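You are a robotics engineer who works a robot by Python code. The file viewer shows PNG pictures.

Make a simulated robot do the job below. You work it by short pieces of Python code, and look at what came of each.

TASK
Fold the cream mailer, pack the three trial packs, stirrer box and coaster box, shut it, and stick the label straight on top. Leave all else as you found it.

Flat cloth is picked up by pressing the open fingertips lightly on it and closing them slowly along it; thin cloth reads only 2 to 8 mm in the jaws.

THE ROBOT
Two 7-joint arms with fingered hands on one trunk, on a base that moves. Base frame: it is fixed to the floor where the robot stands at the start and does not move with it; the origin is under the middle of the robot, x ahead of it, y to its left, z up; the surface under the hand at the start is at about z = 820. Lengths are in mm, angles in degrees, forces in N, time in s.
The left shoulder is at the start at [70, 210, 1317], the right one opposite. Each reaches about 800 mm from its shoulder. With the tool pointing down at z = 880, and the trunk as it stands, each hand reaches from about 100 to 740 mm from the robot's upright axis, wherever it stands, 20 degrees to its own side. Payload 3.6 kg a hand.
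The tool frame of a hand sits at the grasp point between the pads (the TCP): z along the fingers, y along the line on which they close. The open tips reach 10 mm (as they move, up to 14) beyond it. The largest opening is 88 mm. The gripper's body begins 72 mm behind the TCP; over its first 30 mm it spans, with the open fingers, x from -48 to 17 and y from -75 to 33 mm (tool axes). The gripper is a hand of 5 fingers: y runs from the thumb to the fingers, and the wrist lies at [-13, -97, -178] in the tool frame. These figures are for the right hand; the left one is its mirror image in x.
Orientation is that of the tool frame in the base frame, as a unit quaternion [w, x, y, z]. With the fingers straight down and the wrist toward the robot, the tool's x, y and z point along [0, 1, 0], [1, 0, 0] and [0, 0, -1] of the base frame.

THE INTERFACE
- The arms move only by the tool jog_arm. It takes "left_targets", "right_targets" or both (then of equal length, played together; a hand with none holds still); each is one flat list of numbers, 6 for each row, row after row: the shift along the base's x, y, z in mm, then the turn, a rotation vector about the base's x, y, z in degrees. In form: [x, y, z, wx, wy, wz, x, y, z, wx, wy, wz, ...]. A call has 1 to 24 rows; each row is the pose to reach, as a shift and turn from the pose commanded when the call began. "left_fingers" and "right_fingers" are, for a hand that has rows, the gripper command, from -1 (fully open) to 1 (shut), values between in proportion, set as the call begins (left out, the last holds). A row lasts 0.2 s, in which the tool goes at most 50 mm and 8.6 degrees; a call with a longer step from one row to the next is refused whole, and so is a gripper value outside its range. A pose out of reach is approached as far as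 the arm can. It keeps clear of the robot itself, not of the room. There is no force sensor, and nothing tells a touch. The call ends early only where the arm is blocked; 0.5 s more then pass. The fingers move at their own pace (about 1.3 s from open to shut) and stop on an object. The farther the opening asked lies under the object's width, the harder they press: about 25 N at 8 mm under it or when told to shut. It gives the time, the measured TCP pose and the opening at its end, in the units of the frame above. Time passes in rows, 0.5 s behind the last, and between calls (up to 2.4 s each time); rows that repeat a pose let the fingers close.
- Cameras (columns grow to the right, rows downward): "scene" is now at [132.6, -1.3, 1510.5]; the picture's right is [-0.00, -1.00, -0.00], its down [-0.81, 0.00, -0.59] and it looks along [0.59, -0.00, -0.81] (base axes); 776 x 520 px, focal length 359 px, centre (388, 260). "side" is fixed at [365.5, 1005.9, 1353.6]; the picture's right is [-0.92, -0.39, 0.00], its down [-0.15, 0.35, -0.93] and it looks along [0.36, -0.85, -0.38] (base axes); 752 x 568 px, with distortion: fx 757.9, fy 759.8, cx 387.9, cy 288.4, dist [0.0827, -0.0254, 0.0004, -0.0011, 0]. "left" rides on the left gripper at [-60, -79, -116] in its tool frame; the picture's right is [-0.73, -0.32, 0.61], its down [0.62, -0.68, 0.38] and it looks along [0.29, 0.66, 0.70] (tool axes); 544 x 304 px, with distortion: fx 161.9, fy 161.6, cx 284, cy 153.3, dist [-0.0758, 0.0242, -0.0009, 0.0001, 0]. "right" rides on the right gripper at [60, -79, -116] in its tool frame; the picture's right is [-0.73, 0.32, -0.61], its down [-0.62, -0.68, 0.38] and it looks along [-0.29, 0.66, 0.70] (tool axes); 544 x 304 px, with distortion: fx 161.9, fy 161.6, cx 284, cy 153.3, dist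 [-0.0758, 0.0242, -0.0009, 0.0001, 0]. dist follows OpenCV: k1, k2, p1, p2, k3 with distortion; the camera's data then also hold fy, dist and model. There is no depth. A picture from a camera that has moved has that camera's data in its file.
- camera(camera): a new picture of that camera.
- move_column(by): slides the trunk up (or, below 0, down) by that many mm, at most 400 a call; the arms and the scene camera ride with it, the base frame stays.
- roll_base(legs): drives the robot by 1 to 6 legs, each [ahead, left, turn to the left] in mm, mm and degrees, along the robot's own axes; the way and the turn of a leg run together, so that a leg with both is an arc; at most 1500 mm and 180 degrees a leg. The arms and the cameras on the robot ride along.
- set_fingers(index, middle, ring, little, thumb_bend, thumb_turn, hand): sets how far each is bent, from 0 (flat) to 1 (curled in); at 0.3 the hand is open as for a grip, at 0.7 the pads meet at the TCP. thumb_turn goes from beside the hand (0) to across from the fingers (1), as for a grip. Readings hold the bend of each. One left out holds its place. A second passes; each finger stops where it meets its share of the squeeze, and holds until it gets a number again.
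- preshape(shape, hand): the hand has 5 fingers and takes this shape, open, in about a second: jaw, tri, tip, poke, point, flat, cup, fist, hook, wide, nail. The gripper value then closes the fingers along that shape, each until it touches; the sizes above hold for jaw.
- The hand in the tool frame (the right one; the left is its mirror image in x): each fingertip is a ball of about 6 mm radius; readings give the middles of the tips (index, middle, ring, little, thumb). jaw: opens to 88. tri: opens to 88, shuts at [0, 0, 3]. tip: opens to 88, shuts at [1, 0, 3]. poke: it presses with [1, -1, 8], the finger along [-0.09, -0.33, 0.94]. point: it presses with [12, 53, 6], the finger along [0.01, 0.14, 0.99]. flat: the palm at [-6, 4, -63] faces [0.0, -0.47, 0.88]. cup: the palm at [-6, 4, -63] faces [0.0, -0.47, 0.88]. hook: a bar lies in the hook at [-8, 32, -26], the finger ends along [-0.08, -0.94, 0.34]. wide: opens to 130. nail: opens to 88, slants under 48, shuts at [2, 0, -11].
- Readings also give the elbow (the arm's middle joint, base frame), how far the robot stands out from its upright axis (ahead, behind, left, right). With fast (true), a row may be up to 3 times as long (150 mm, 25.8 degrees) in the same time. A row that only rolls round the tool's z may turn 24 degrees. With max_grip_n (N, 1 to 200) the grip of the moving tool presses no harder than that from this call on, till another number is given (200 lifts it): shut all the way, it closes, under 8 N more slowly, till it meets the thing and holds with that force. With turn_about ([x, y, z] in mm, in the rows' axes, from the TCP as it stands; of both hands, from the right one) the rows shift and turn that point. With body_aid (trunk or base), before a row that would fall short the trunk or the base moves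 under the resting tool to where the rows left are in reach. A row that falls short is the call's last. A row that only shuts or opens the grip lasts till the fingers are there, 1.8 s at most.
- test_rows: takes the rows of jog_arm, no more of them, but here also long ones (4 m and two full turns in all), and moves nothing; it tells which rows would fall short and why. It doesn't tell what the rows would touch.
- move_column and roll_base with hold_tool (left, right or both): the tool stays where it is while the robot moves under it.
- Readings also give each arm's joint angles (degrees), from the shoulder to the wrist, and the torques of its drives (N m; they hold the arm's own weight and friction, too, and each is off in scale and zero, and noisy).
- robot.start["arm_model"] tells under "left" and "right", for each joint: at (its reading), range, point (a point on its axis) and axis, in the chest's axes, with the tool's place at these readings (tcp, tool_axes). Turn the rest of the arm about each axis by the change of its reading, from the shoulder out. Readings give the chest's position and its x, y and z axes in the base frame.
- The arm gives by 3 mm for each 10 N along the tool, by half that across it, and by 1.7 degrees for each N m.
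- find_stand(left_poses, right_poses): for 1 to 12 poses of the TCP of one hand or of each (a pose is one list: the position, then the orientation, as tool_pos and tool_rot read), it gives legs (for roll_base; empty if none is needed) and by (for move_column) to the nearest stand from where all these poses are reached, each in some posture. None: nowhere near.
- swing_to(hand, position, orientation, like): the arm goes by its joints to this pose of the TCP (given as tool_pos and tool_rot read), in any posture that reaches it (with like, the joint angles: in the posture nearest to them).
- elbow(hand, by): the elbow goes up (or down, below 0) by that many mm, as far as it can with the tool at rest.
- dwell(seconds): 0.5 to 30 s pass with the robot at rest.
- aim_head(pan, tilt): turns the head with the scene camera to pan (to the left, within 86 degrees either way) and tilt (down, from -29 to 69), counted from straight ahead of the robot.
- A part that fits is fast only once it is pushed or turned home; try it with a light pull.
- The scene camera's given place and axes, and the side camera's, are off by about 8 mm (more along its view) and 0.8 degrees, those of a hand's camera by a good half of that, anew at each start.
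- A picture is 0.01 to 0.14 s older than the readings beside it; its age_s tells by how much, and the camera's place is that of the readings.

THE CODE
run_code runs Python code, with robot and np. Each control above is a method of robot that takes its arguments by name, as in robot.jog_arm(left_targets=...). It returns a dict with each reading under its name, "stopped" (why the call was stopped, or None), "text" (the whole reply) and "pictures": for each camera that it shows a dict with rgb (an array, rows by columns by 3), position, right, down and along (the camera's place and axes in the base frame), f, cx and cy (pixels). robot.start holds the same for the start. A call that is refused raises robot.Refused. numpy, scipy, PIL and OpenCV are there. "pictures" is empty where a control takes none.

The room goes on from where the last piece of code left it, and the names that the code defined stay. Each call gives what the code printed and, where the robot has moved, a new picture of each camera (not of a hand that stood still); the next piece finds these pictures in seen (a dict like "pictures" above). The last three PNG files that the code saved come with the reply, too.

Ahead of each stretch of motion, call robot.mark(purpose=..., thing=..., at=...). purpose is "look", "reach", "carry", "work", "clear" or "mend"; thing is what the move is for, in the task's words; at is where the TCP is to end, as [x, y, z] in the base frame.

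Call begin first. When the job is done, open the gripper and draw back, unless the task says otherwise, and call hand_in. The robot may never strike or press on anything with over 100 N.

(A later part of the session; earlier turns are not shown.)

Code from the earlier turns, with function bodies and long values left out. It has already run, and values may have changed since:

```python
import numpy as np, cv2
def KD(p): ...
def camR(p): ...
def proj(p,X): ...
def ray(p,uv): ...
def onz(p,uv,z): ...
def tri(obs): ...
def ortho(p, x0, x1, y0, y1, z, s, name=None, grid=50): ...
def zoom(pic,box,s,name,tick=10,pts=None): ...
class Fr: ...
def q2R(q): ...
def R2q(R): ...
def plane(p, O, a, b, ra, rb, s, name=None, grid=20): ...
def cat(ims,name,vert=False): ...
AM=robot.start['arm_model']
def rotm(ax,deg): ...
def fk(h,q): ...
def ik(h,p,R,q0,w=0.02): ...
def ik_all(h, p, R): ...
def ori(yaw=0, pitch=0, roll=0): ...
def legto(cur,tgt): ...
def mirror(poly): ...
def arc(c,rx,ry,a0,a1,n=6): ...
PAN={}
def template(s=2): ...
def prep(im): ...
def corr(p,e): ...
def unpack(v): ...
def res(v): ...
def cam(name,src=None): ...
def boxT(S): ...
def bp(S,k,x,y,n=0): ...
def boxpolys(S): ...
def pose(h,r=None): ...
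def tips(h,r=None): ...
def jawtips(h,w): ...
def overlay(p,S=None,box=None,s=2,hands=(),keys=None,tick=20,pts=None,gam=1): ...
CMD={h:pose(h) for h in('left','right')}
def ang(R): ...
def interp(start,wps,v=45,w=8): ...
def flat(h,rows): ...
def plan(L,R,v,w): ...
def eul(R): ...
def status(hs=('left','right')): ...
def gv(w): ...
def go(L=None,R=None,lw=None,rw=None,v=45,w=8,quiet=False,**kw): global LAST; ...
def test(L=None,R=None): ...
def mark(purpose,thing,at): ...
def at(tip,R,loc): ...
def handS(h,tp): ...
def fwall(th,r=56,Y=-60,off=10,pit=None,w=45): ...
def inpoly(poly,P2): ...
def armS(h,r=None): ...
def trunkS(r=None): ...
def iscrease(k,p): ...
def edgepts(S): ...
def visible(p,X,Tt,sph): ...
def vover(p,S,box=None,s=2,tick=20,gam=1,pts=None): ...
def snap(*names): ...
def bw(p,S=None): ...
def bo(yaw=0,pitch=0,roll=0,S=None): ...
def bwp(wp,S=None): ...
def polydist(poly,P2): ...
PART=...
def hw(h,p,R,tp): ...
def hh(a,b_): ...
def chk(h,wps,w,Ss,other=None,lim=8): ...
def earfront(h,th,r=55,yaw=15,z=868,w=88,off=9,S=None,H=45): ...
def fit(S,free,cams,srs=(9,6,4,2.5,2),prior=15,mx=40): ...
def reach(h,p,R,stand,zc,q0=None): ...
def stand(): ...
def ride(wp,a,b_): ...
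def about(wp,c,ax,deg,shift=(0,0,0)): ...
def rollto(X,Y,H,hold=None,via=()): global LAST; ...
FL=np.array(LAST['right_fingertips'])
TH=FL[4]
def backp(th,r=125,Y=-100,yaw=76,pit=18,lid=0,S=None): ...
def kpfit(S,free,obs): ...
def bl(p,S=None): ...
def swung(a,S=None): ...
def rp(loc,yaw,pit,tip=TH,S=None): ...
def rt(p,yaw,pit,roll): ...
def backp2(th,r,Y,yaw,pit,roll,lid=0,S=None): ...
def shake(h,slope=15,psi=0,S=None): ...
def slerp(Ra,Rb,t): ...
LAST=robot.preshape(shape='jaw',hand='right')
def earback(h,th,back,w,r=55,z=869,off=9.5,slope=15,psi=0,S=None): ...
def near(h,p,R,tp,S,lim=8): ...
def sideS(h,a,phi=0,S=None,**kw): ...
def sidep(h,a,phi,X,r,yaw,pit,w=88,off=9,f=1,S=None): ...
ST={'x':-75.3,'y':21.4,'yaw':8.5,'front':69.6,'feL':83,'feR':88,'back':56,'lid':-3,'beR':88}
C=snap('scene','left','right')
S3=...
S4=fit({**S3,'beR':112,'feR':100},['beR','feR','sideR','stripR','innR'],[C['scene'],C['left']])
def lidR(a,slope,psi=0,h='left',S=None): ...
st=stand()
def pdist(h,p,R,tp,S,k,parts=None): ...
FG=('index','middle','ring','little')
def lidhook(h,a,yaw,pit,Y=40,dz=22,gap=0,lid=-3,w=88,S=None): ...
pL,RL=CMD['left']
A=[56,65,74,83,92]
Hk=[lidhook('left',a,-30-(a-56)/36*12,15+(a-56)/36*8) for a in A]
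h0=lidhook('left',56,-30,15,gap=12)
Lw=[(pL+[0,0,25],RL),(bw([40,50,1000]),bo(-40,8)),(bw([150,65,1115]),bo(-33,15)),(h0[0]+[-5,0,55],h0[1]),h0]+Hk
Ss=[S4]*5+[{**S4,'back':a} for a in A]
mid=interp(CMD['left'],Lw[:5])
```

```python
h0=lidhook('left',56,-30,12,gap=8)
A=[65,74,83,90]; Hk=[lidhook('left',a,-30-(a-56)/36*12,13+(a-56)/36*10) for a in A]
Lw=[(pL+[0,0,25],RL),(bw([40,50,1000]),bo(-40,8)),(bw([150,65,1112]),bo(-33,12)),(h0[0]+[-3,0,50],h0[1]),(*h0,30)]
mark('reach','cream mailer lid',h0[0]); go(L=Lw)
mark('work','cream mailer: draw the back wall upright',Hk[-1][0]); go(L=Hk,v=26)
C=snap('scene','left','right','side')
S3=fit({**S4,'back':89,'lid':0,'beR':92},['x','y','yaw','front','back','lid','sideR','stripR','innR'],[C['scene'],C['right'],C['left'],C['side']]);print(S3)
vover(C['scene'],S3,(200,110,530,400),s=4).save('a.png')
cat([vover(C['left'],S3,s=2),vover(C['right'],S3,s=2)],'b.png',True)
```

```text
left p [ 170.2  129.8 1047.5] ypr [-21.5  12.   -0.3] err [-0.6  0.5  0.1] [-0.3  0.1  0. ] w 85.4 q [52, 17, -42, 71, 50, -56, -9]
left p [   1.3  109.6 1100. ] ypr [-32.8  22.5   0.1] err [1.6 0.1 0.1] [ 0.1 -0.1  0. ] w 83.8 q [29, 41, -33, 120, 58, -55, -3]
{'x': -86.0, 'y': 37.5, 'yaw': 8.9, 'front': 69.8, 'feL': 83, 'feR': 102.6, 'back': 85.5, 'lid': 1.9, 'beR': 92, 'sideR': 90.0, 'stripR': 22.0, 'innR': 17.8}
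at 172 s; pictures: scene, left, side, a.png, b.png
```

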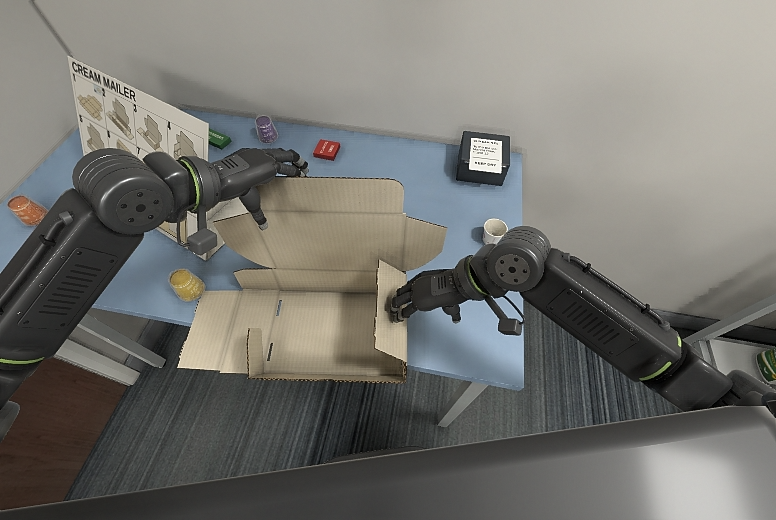

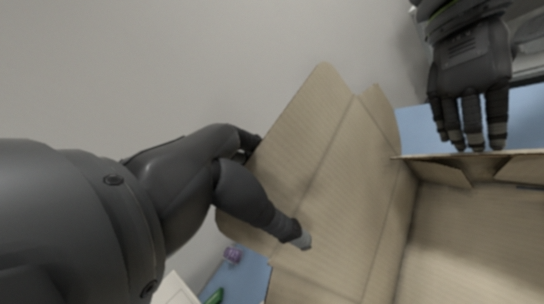

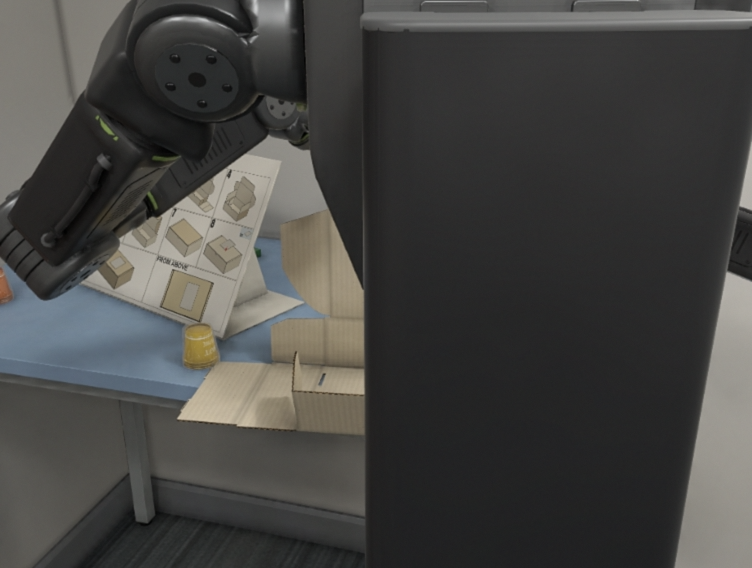

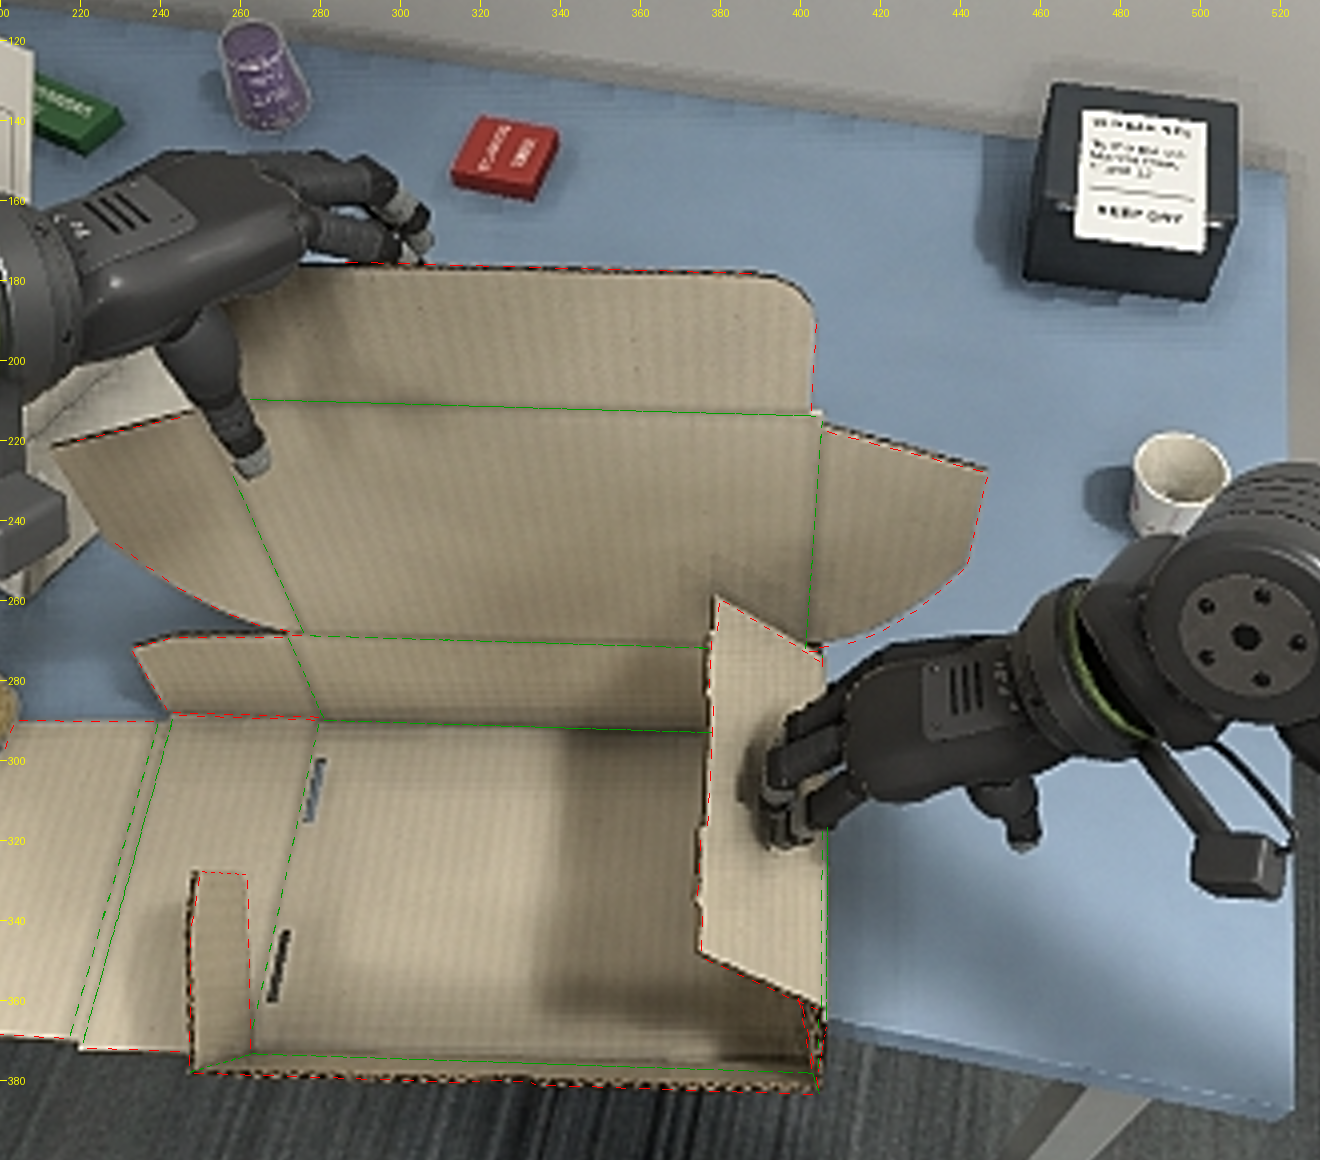

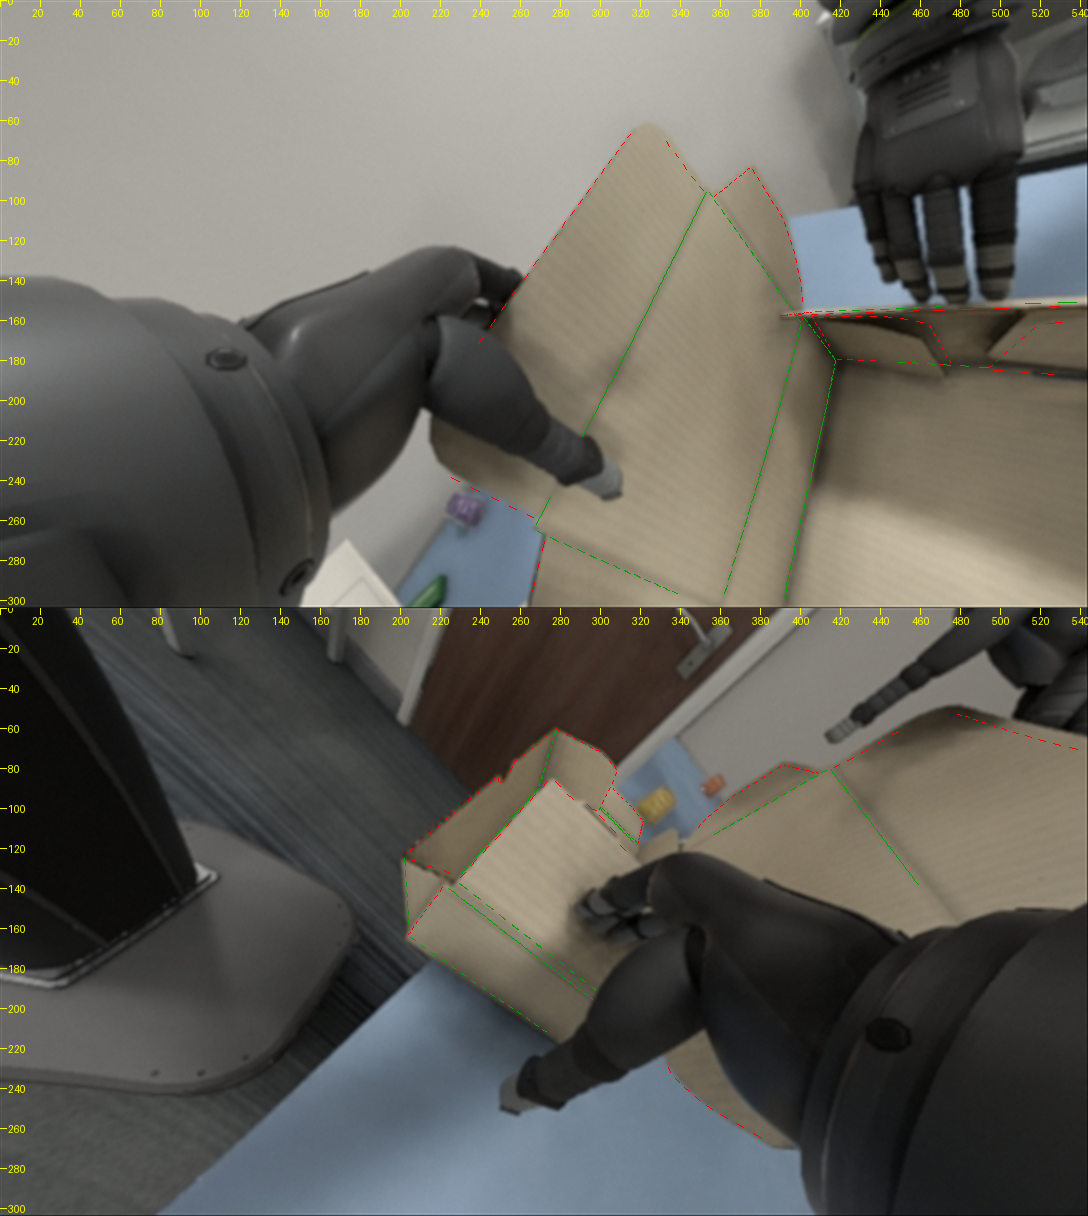

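```python
ST.update(x=-86,y=37.5,yaw=8.9,back=86,lid=2)
Rk,t=boxT(S3)['innR']; print(np.round((tips('right')-t)@Rk,1))
cur=CMD['right']; print(np.round(bl(cur[0]+cur[1]@jawtips('right',88)[1]),1))
Rw=[sidep('right',90,phi,-6,r,90,2) for phi,r in[(55,117),(70,113)]]
print([np.round(bl(p+R@jawtips('right',88)[1]),1) for p,R in Rw])
```

```text
[[ -22.6 -252.    -8.7]
 [  -8.6 -252.    -8.4]
 [   5.4 -254.    -9.5]
 [  18.7 -262.9  -23. ]
 [ -17.8 -186.7  -84.8]]
[  -7.6 -114.4  937.8]
[array([  -6. , -107.8,  931.2]), array([  -6. , -104.8,  922.9])]
at 172 s; pictures: none, as the robot has not moved
```

```python
Rw=[sidep('right',90,phi,-7,r,90,2) for phi,r in[(52,116),(65,113),(77,112)]]
mark('work','cream mailer: roll the right flap in',Rw[-1][0]); go(R=Rw,v=8)
C=snap('scene','left','right','side')
S3=fit({**S3,'stripR':38,'innR':38},['x','y','yaw','front','back','lid','sideR','stripR','innR'],[C['scene'],C['right'],C['left'],C['side']]);print(S3)
vover(C['scene'],S3,(200,150,500,400),s=4).save('a.png')
cat([vover(C['left'],S3,(344,60,544,260),s=5,gam=0.7),vover(C['right'],S3,(170,40,400,250),s=4)],'b.png',False)
```

```text
right p [ -79.  -115.3  921.9] ypr [99.2  2.6 -0. ] err [-0.9  1.3  1.2] [0.6 0.1 0.3] w 82.0 q [7, 41, -34, 118, 63, -66, -42]
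{'x': -86.1, 'y': 37.8, 'yaw': 8.9, 'front': 72.4, 'feL': 83, 'feR': 102.6, 'back': 85.8, 'lid': 1.8, 'beR': 92, 'sideR': 89.7, 'stripR': 34.2, 'innR': 38.8}
at 174 s; pictures: scene, right, side, a.png, b.png
```

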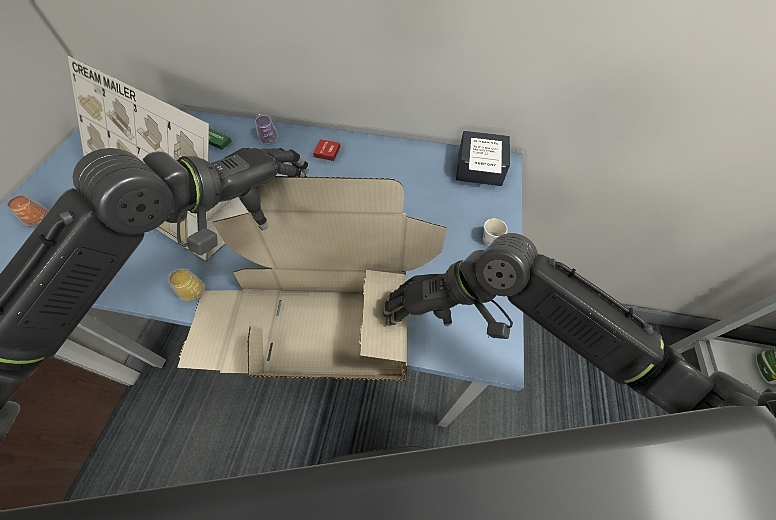

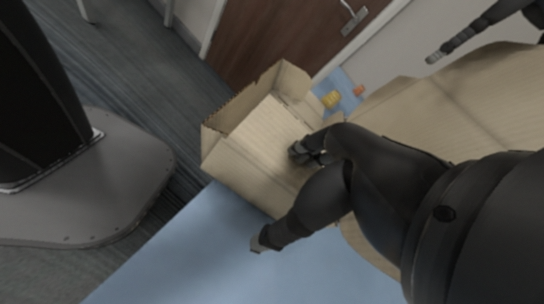

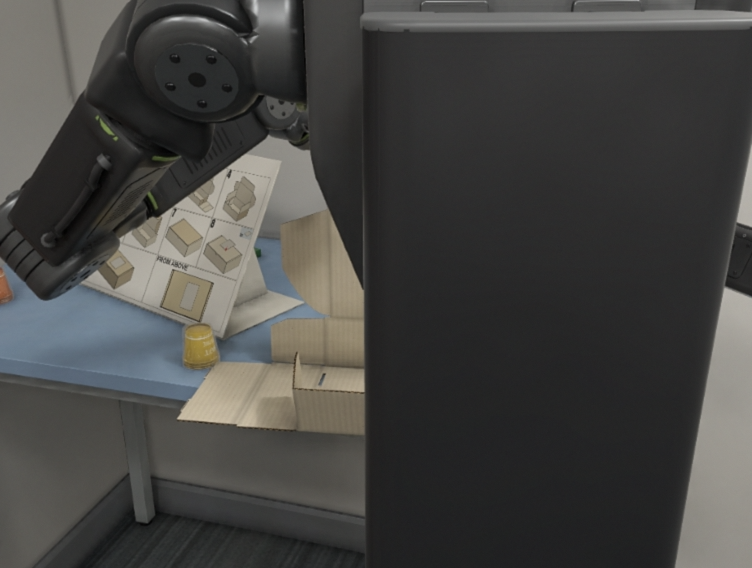

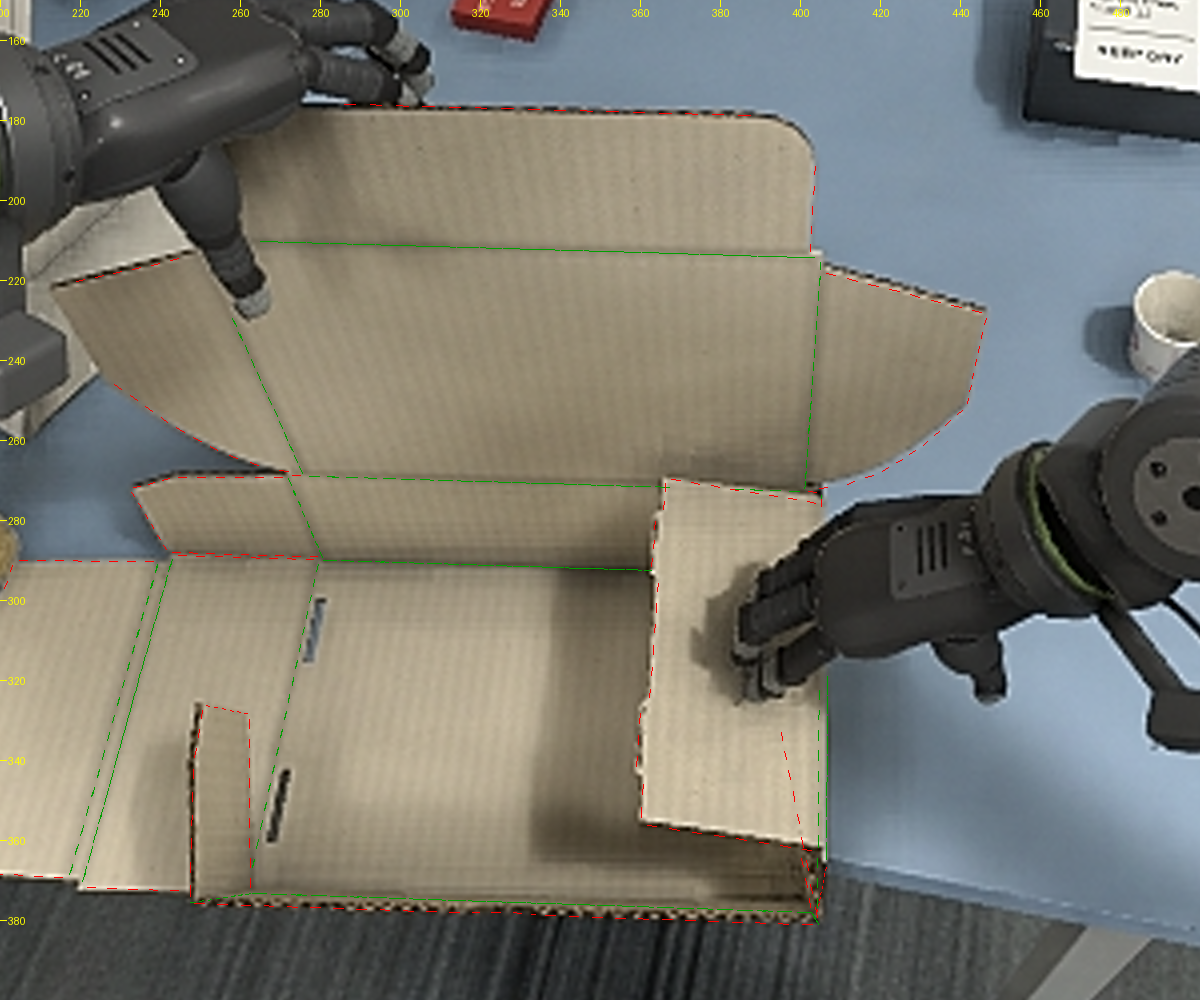

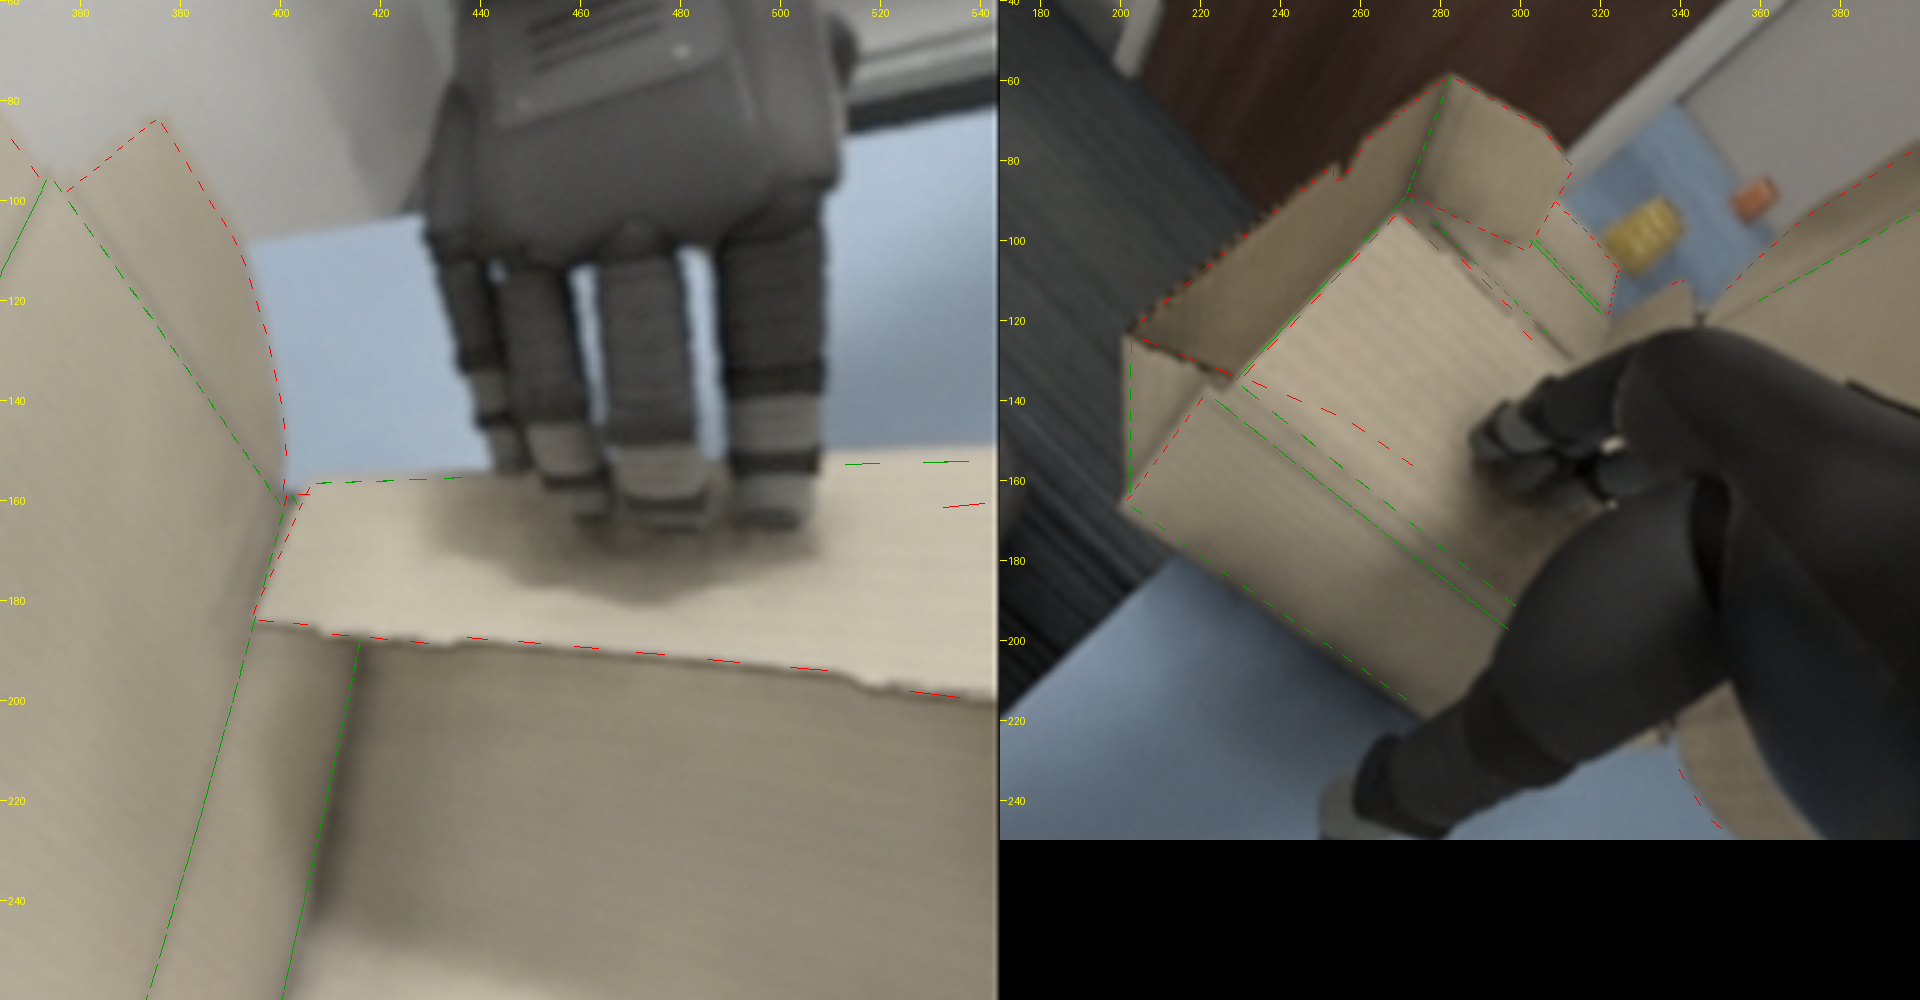

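```python
def frontp(h,a,Y,yaw,pit=0,roll=0,f=3,s=68,off=8.5,w=88,S=None):
    Q={**(S or ST),'front':a}; R=bo(yaw,pit,roll,S=S); return at(bp(Q,'front',-87-s,Y,-off),R,jawtips(h,w)[f]),R
pL,RL=CMD['left']
ex=bw([1,0,0])-bw([0,0,0]); ey=bw([0,1,0])-bw([0,0,0])
f0=frontp('left',72,-80,-72,5,off=22)
Fw=[frontp('left',a,-80,-72,5) for a in(72,81,91)]
Lw=[(pL+ex*8+[0,0,20],RL),(pL+ex*2+[0,0,48],RL),(pL-ex*75+[0,0,45],bo(-52,20)),(bw([-85,30,1030]),bo(-65,10)),(f0[0]+[0,0,50],f0[1]),f0]
r86=sidep('right',90,88,-7,113,90,2)
oth=(*r86,jawtips('right',88))
mid=interp(CMD['left'],Lw); chk('left',mid,88,S3,other=oth,lim=15)
chk('left',Fw,88,[{**S3,'front':a} for a in(72,81,91)],other=oth,lim=15)
test(L=Lw+Fw)
for p,R in Lw+Fw: print(reach('left',p,R,st,1316,[30,40,-50,110,50,-50,-10]))
```

```text
0 [   8  111 1120] [] | hands thumb/little 229
1 [   2  110 1148] [] | hands thumb/little 244
2 [ -36  104 1146] [] | hands index/palm 227
3 [ -74   98 1145] [] | hands index/palm 214
4 [-100   87 1116] [] | hands index/palm 183
5 [-125   76 1087] [] | hands index/palm 154
6 [-150   65 1059] [] | hands index/index 131
7 [-175   54 1030] [] | hands middle/index 111
8 [-195   32 1000] [] | hands ring/index 89
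9 [-215   10  970] [] | hands ring/index 78
10 [-235  -12  939] [] | hands little/index 79
11 [-255  -35  909] [] | hands little/index 95
12 [-255  -35  884] ['front:little-13'] | hands little/index 97
13 [-255  -35  859] ['front:little-11'] | hands little/index 100
0 [-242  -33  863] ['front:little--3'] | hands little/index 87
1 [-232  -31  867] ['front:little--1'] | hands little/index 77
2 [-221  -29  869] ['front:little-1', 'innR:little+6'] | hands little/index 65
every row is in reach
left fingertips at the last pose, as now bent (base frame): [[565.0, 267.0, 872.0], [572.0, 253.0, 871.0], [579.0, 243.0, 874.0], [589.0, 234.0, 890.0], [650.0, 317.0, 864.0]]
(np.float64(24.68024405385931), [58, 55, -65, 119, 61, -38, 14])
(np.float64(22.278857242769774), [63, 57, -67, 122, 64, -40, 16])
(np.float64(11.49359619100673), [60, 66, -65, 133, 77, -39, 4])
(np.float64(3.3306117735898795), [42, 65, -70, 141, 61, -42, -3])
(np.float64(9.262277872396112), [18, 49, -78, 135, 28, -48, -1])
(np.float64(18.817707148754067), [9, 45, -72, 125, 29, -42, -10])
(np.float64(19.346562337651207), [13, 45, -73, 125, 31, -43, -10])
(np.float64(19.7472617605886), [15, 45, -74, 124, 33, -43, -10])
(np.float64(20.713476148997174), [17, 44, -74, 123, 35, -43, -10])
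at 176 s; pictures: scene, side
```

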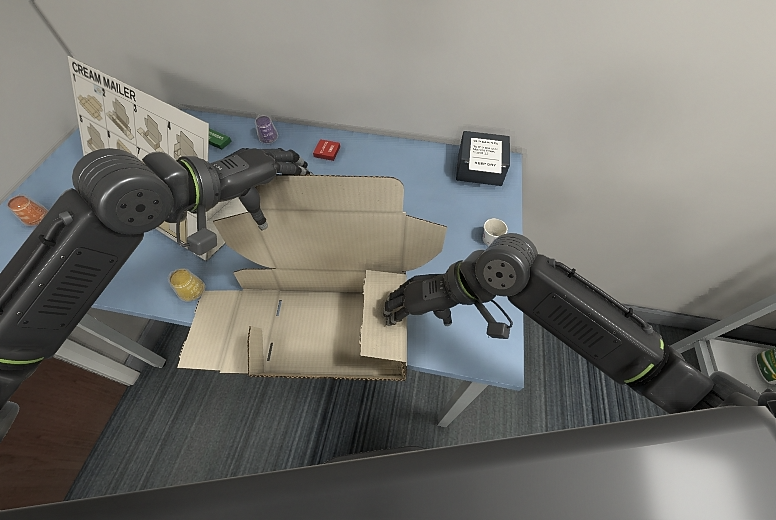

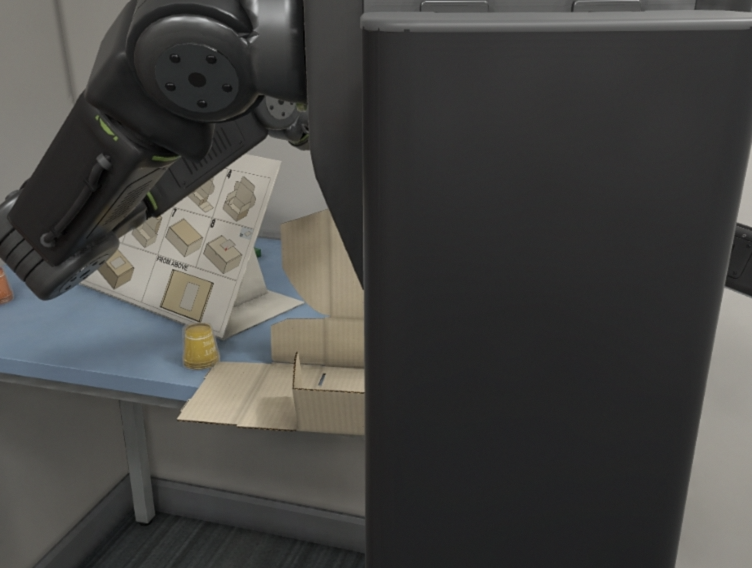

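```python
Lw=[(pL+ex*6+[0,0,20],RL,20),(pL+ex*2+[0,0,48],RL),(pL-ex*60-ey*15+[0,0,45],bo(-50,20)),(bw([-70,-5,1020]),bo(-65,10)),(f0[0]+[0,0,55],f0[1]),(f0[0]+[0,0,5],f0[1])]
mark('work','cream mailer: push the front wall upright',Fw[-1][0])
go(L=Lw+[(*x,12) for x in Fw],R=[(*sidep('right',90,86,-7,113,90,2),8)])
C=snap('scene','left','right','side')
S3=fit({**S3,'stripR':41,'innR':43,'front':88,'feR':90,'back':83},['x','y','yaw','front','back','lid','sideR','stripR','innR'],[C['scene'],C['right'],C['left'],C['side']]);print(S3)
vover(C['scene'],S3,(200,150,500,420),s=4).save('a.png')
cat([vover(C['left'],S3,s=2,gam=0.7),vover(C['right'],S3,s=2)],'b.png',True)
```

```text
left p [-223.3  -27.   868.2] ypr [-63.    4.9   0. ] err [-2.4  2.2 -1.1] [0.1 0.  0.1] w 84.7 q [6, 41, -61, 123, 38, -48, -21]
right p [ -77.7 -111.3  917.3] ypr [99.1  2.5  0.1] err [0.9 1.9 1. ] [0.4 0.2 0.2] w 81.2 q [7, 40, -34, 117, 62, -66, -42]
{'x': -86.0, 'y': 38.6, 'yaw': 9.0, 'front': 85.3, 'feL': 83, 'feR': 90, 'back': 77.3, 'lid': -1.9, 'beR': 92, 'sideR': 90.4, 'stripR': 28.7, 'innR': 45.7}
at 181 s; pictures: scene, right, left, side, a.png, b.png
```

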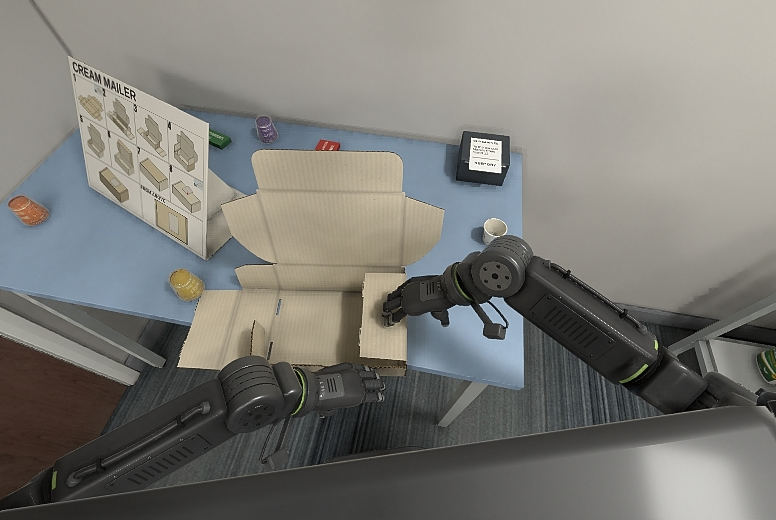

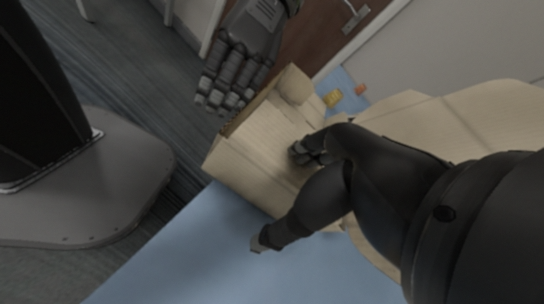

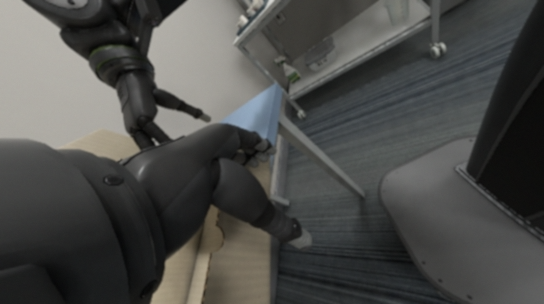

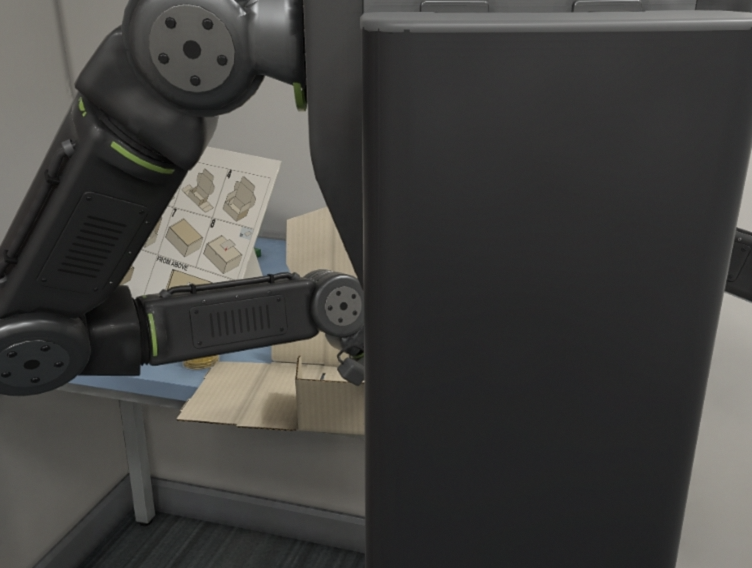

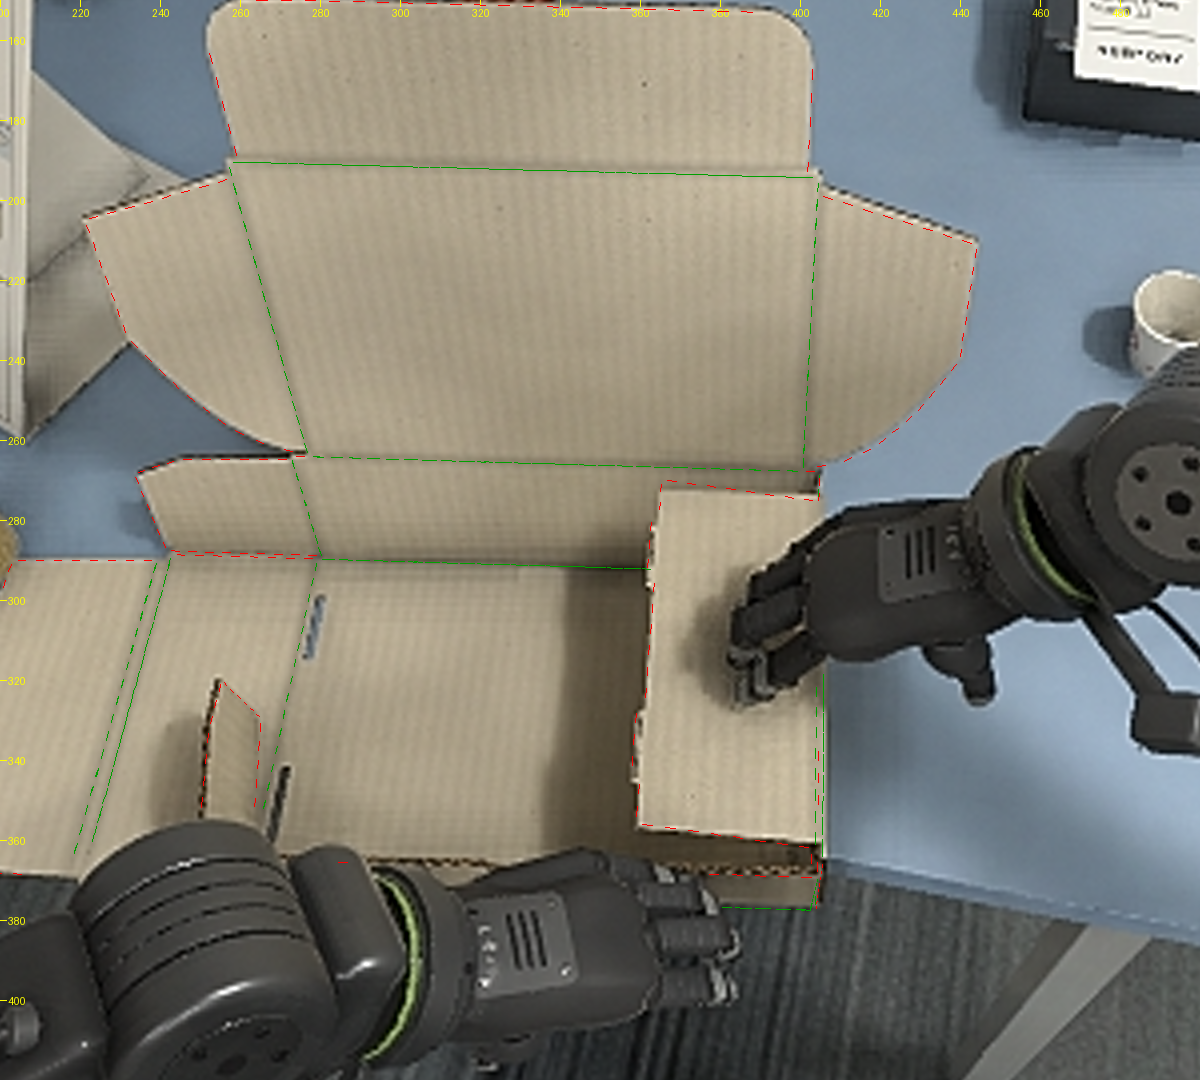

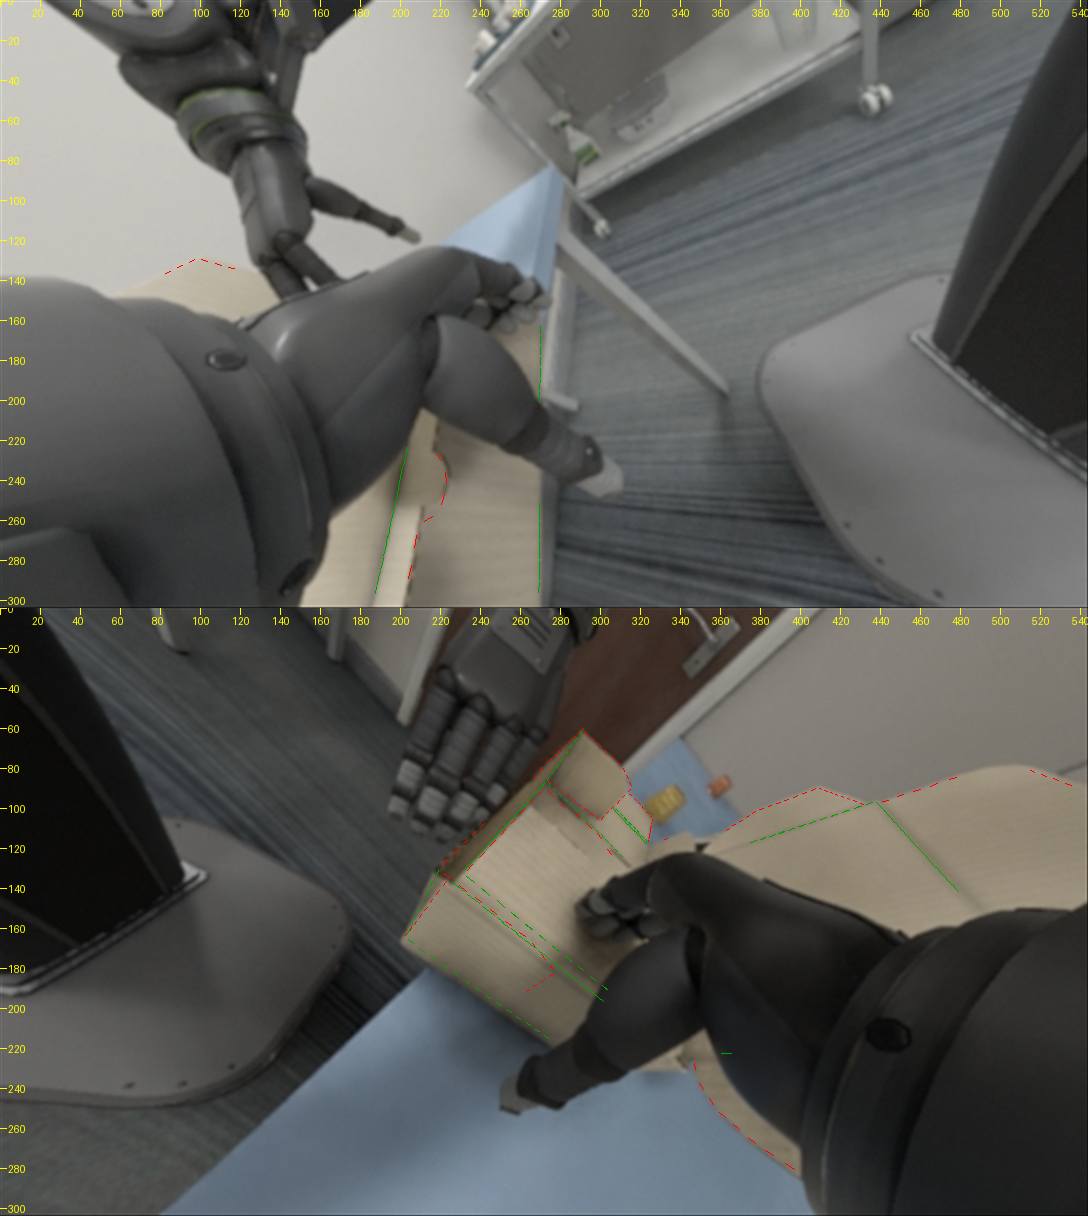

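```python
ST.update(x=-86,y=38.3,yaw=9,back=78,lid=-2,front=86)
seq=[(97,114,66,3),(110,116,46,6),(122,117,33,10)]
W=[sidep('right',90,phi,-7,r,90,pit,w=w) for phi,r,w,pit in seq]
chk('right',W,[s[2] for s in seq],[sideS('right',90,s[0]) for s in seq])
print([np.round(bl(p+R@jawtips('right',s[2])[4])).tolist() for (p,R),s in zip(W,seq)])
mark('work','cream mailer: roll the right flap in',W[-1][0])
for wp,s in zip(W[:2],seq): go(R=[wp],rw=s[2],v=9)
C=snap('scene','left','right','side')
S3=fit({**S3,'stripR':50,'innR':55,'back':83},['x','y','yaw','front','back','lid','sideR','stripR','innR'],[C['scene'],C['right'],C['left'],C['side']]);print(S3)
print(np.round([bl(t) for t in tips('right')],1))
vover(C['scene'],S3,(280,220,480,400),s=6).save('a.png')
cat([vover(C['left'],S3,s=2,gam=0.7),vover(C['right'],S3,s=2)],'b.png',True)
```

```text
0 [-81 -99 910] ['innR:middle-2'] | hands index/little 64
1 [-83 -86 901] ['innR:middle-2'] | hands index/little 61
2 [-84 -79 892] ['feR:thumb--3', 'sideR:thumb--3', 'stripR:thumb+2', 'innR:middle-1'] | hands index/little 60
[[-16.0, -175.0, 906.0], [-16.0, -152.0, 896.0], [-16.0, -138.0, 886.0]]
right p [-81.  -95.9 912.8] ypr [99.   3.7 -0.2] err [-0.5  2.6  2.9] [ 0.8 -0.1 -0. ] w 59.8 q [8, 38, -36, 116, 61, -65, -42]
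right p [-83.3 -82.4 907.8] ypr [98.9  7.4 -0. ] err [-0.8  3.5  7.1] [ 1.4  0.2 -0.1] w 39.9 q [7, 36, -36, 114, 64, -62, -45]
{'x': -84.8, 'y': 39.2, 'yaw': 9.4, 'front': 84.6, 'feL': 83, 'feR': 90, 'back': 78.8, 'lid': -1.2, 'beR': 92, 'sideR': 90.0, 'stripR': 36.9, 'innR': 52.5}
[[ -21.5  -91.7  907.5]
 [  -7.2  -94.1  909.6]
 [   7.   -90.3  912.5]
 [  20.   -91.1  923.2]
 [ -15.8 -140.2  902.6]]
at 184 s; pictures: scene, right, side, a.png, b.png
```

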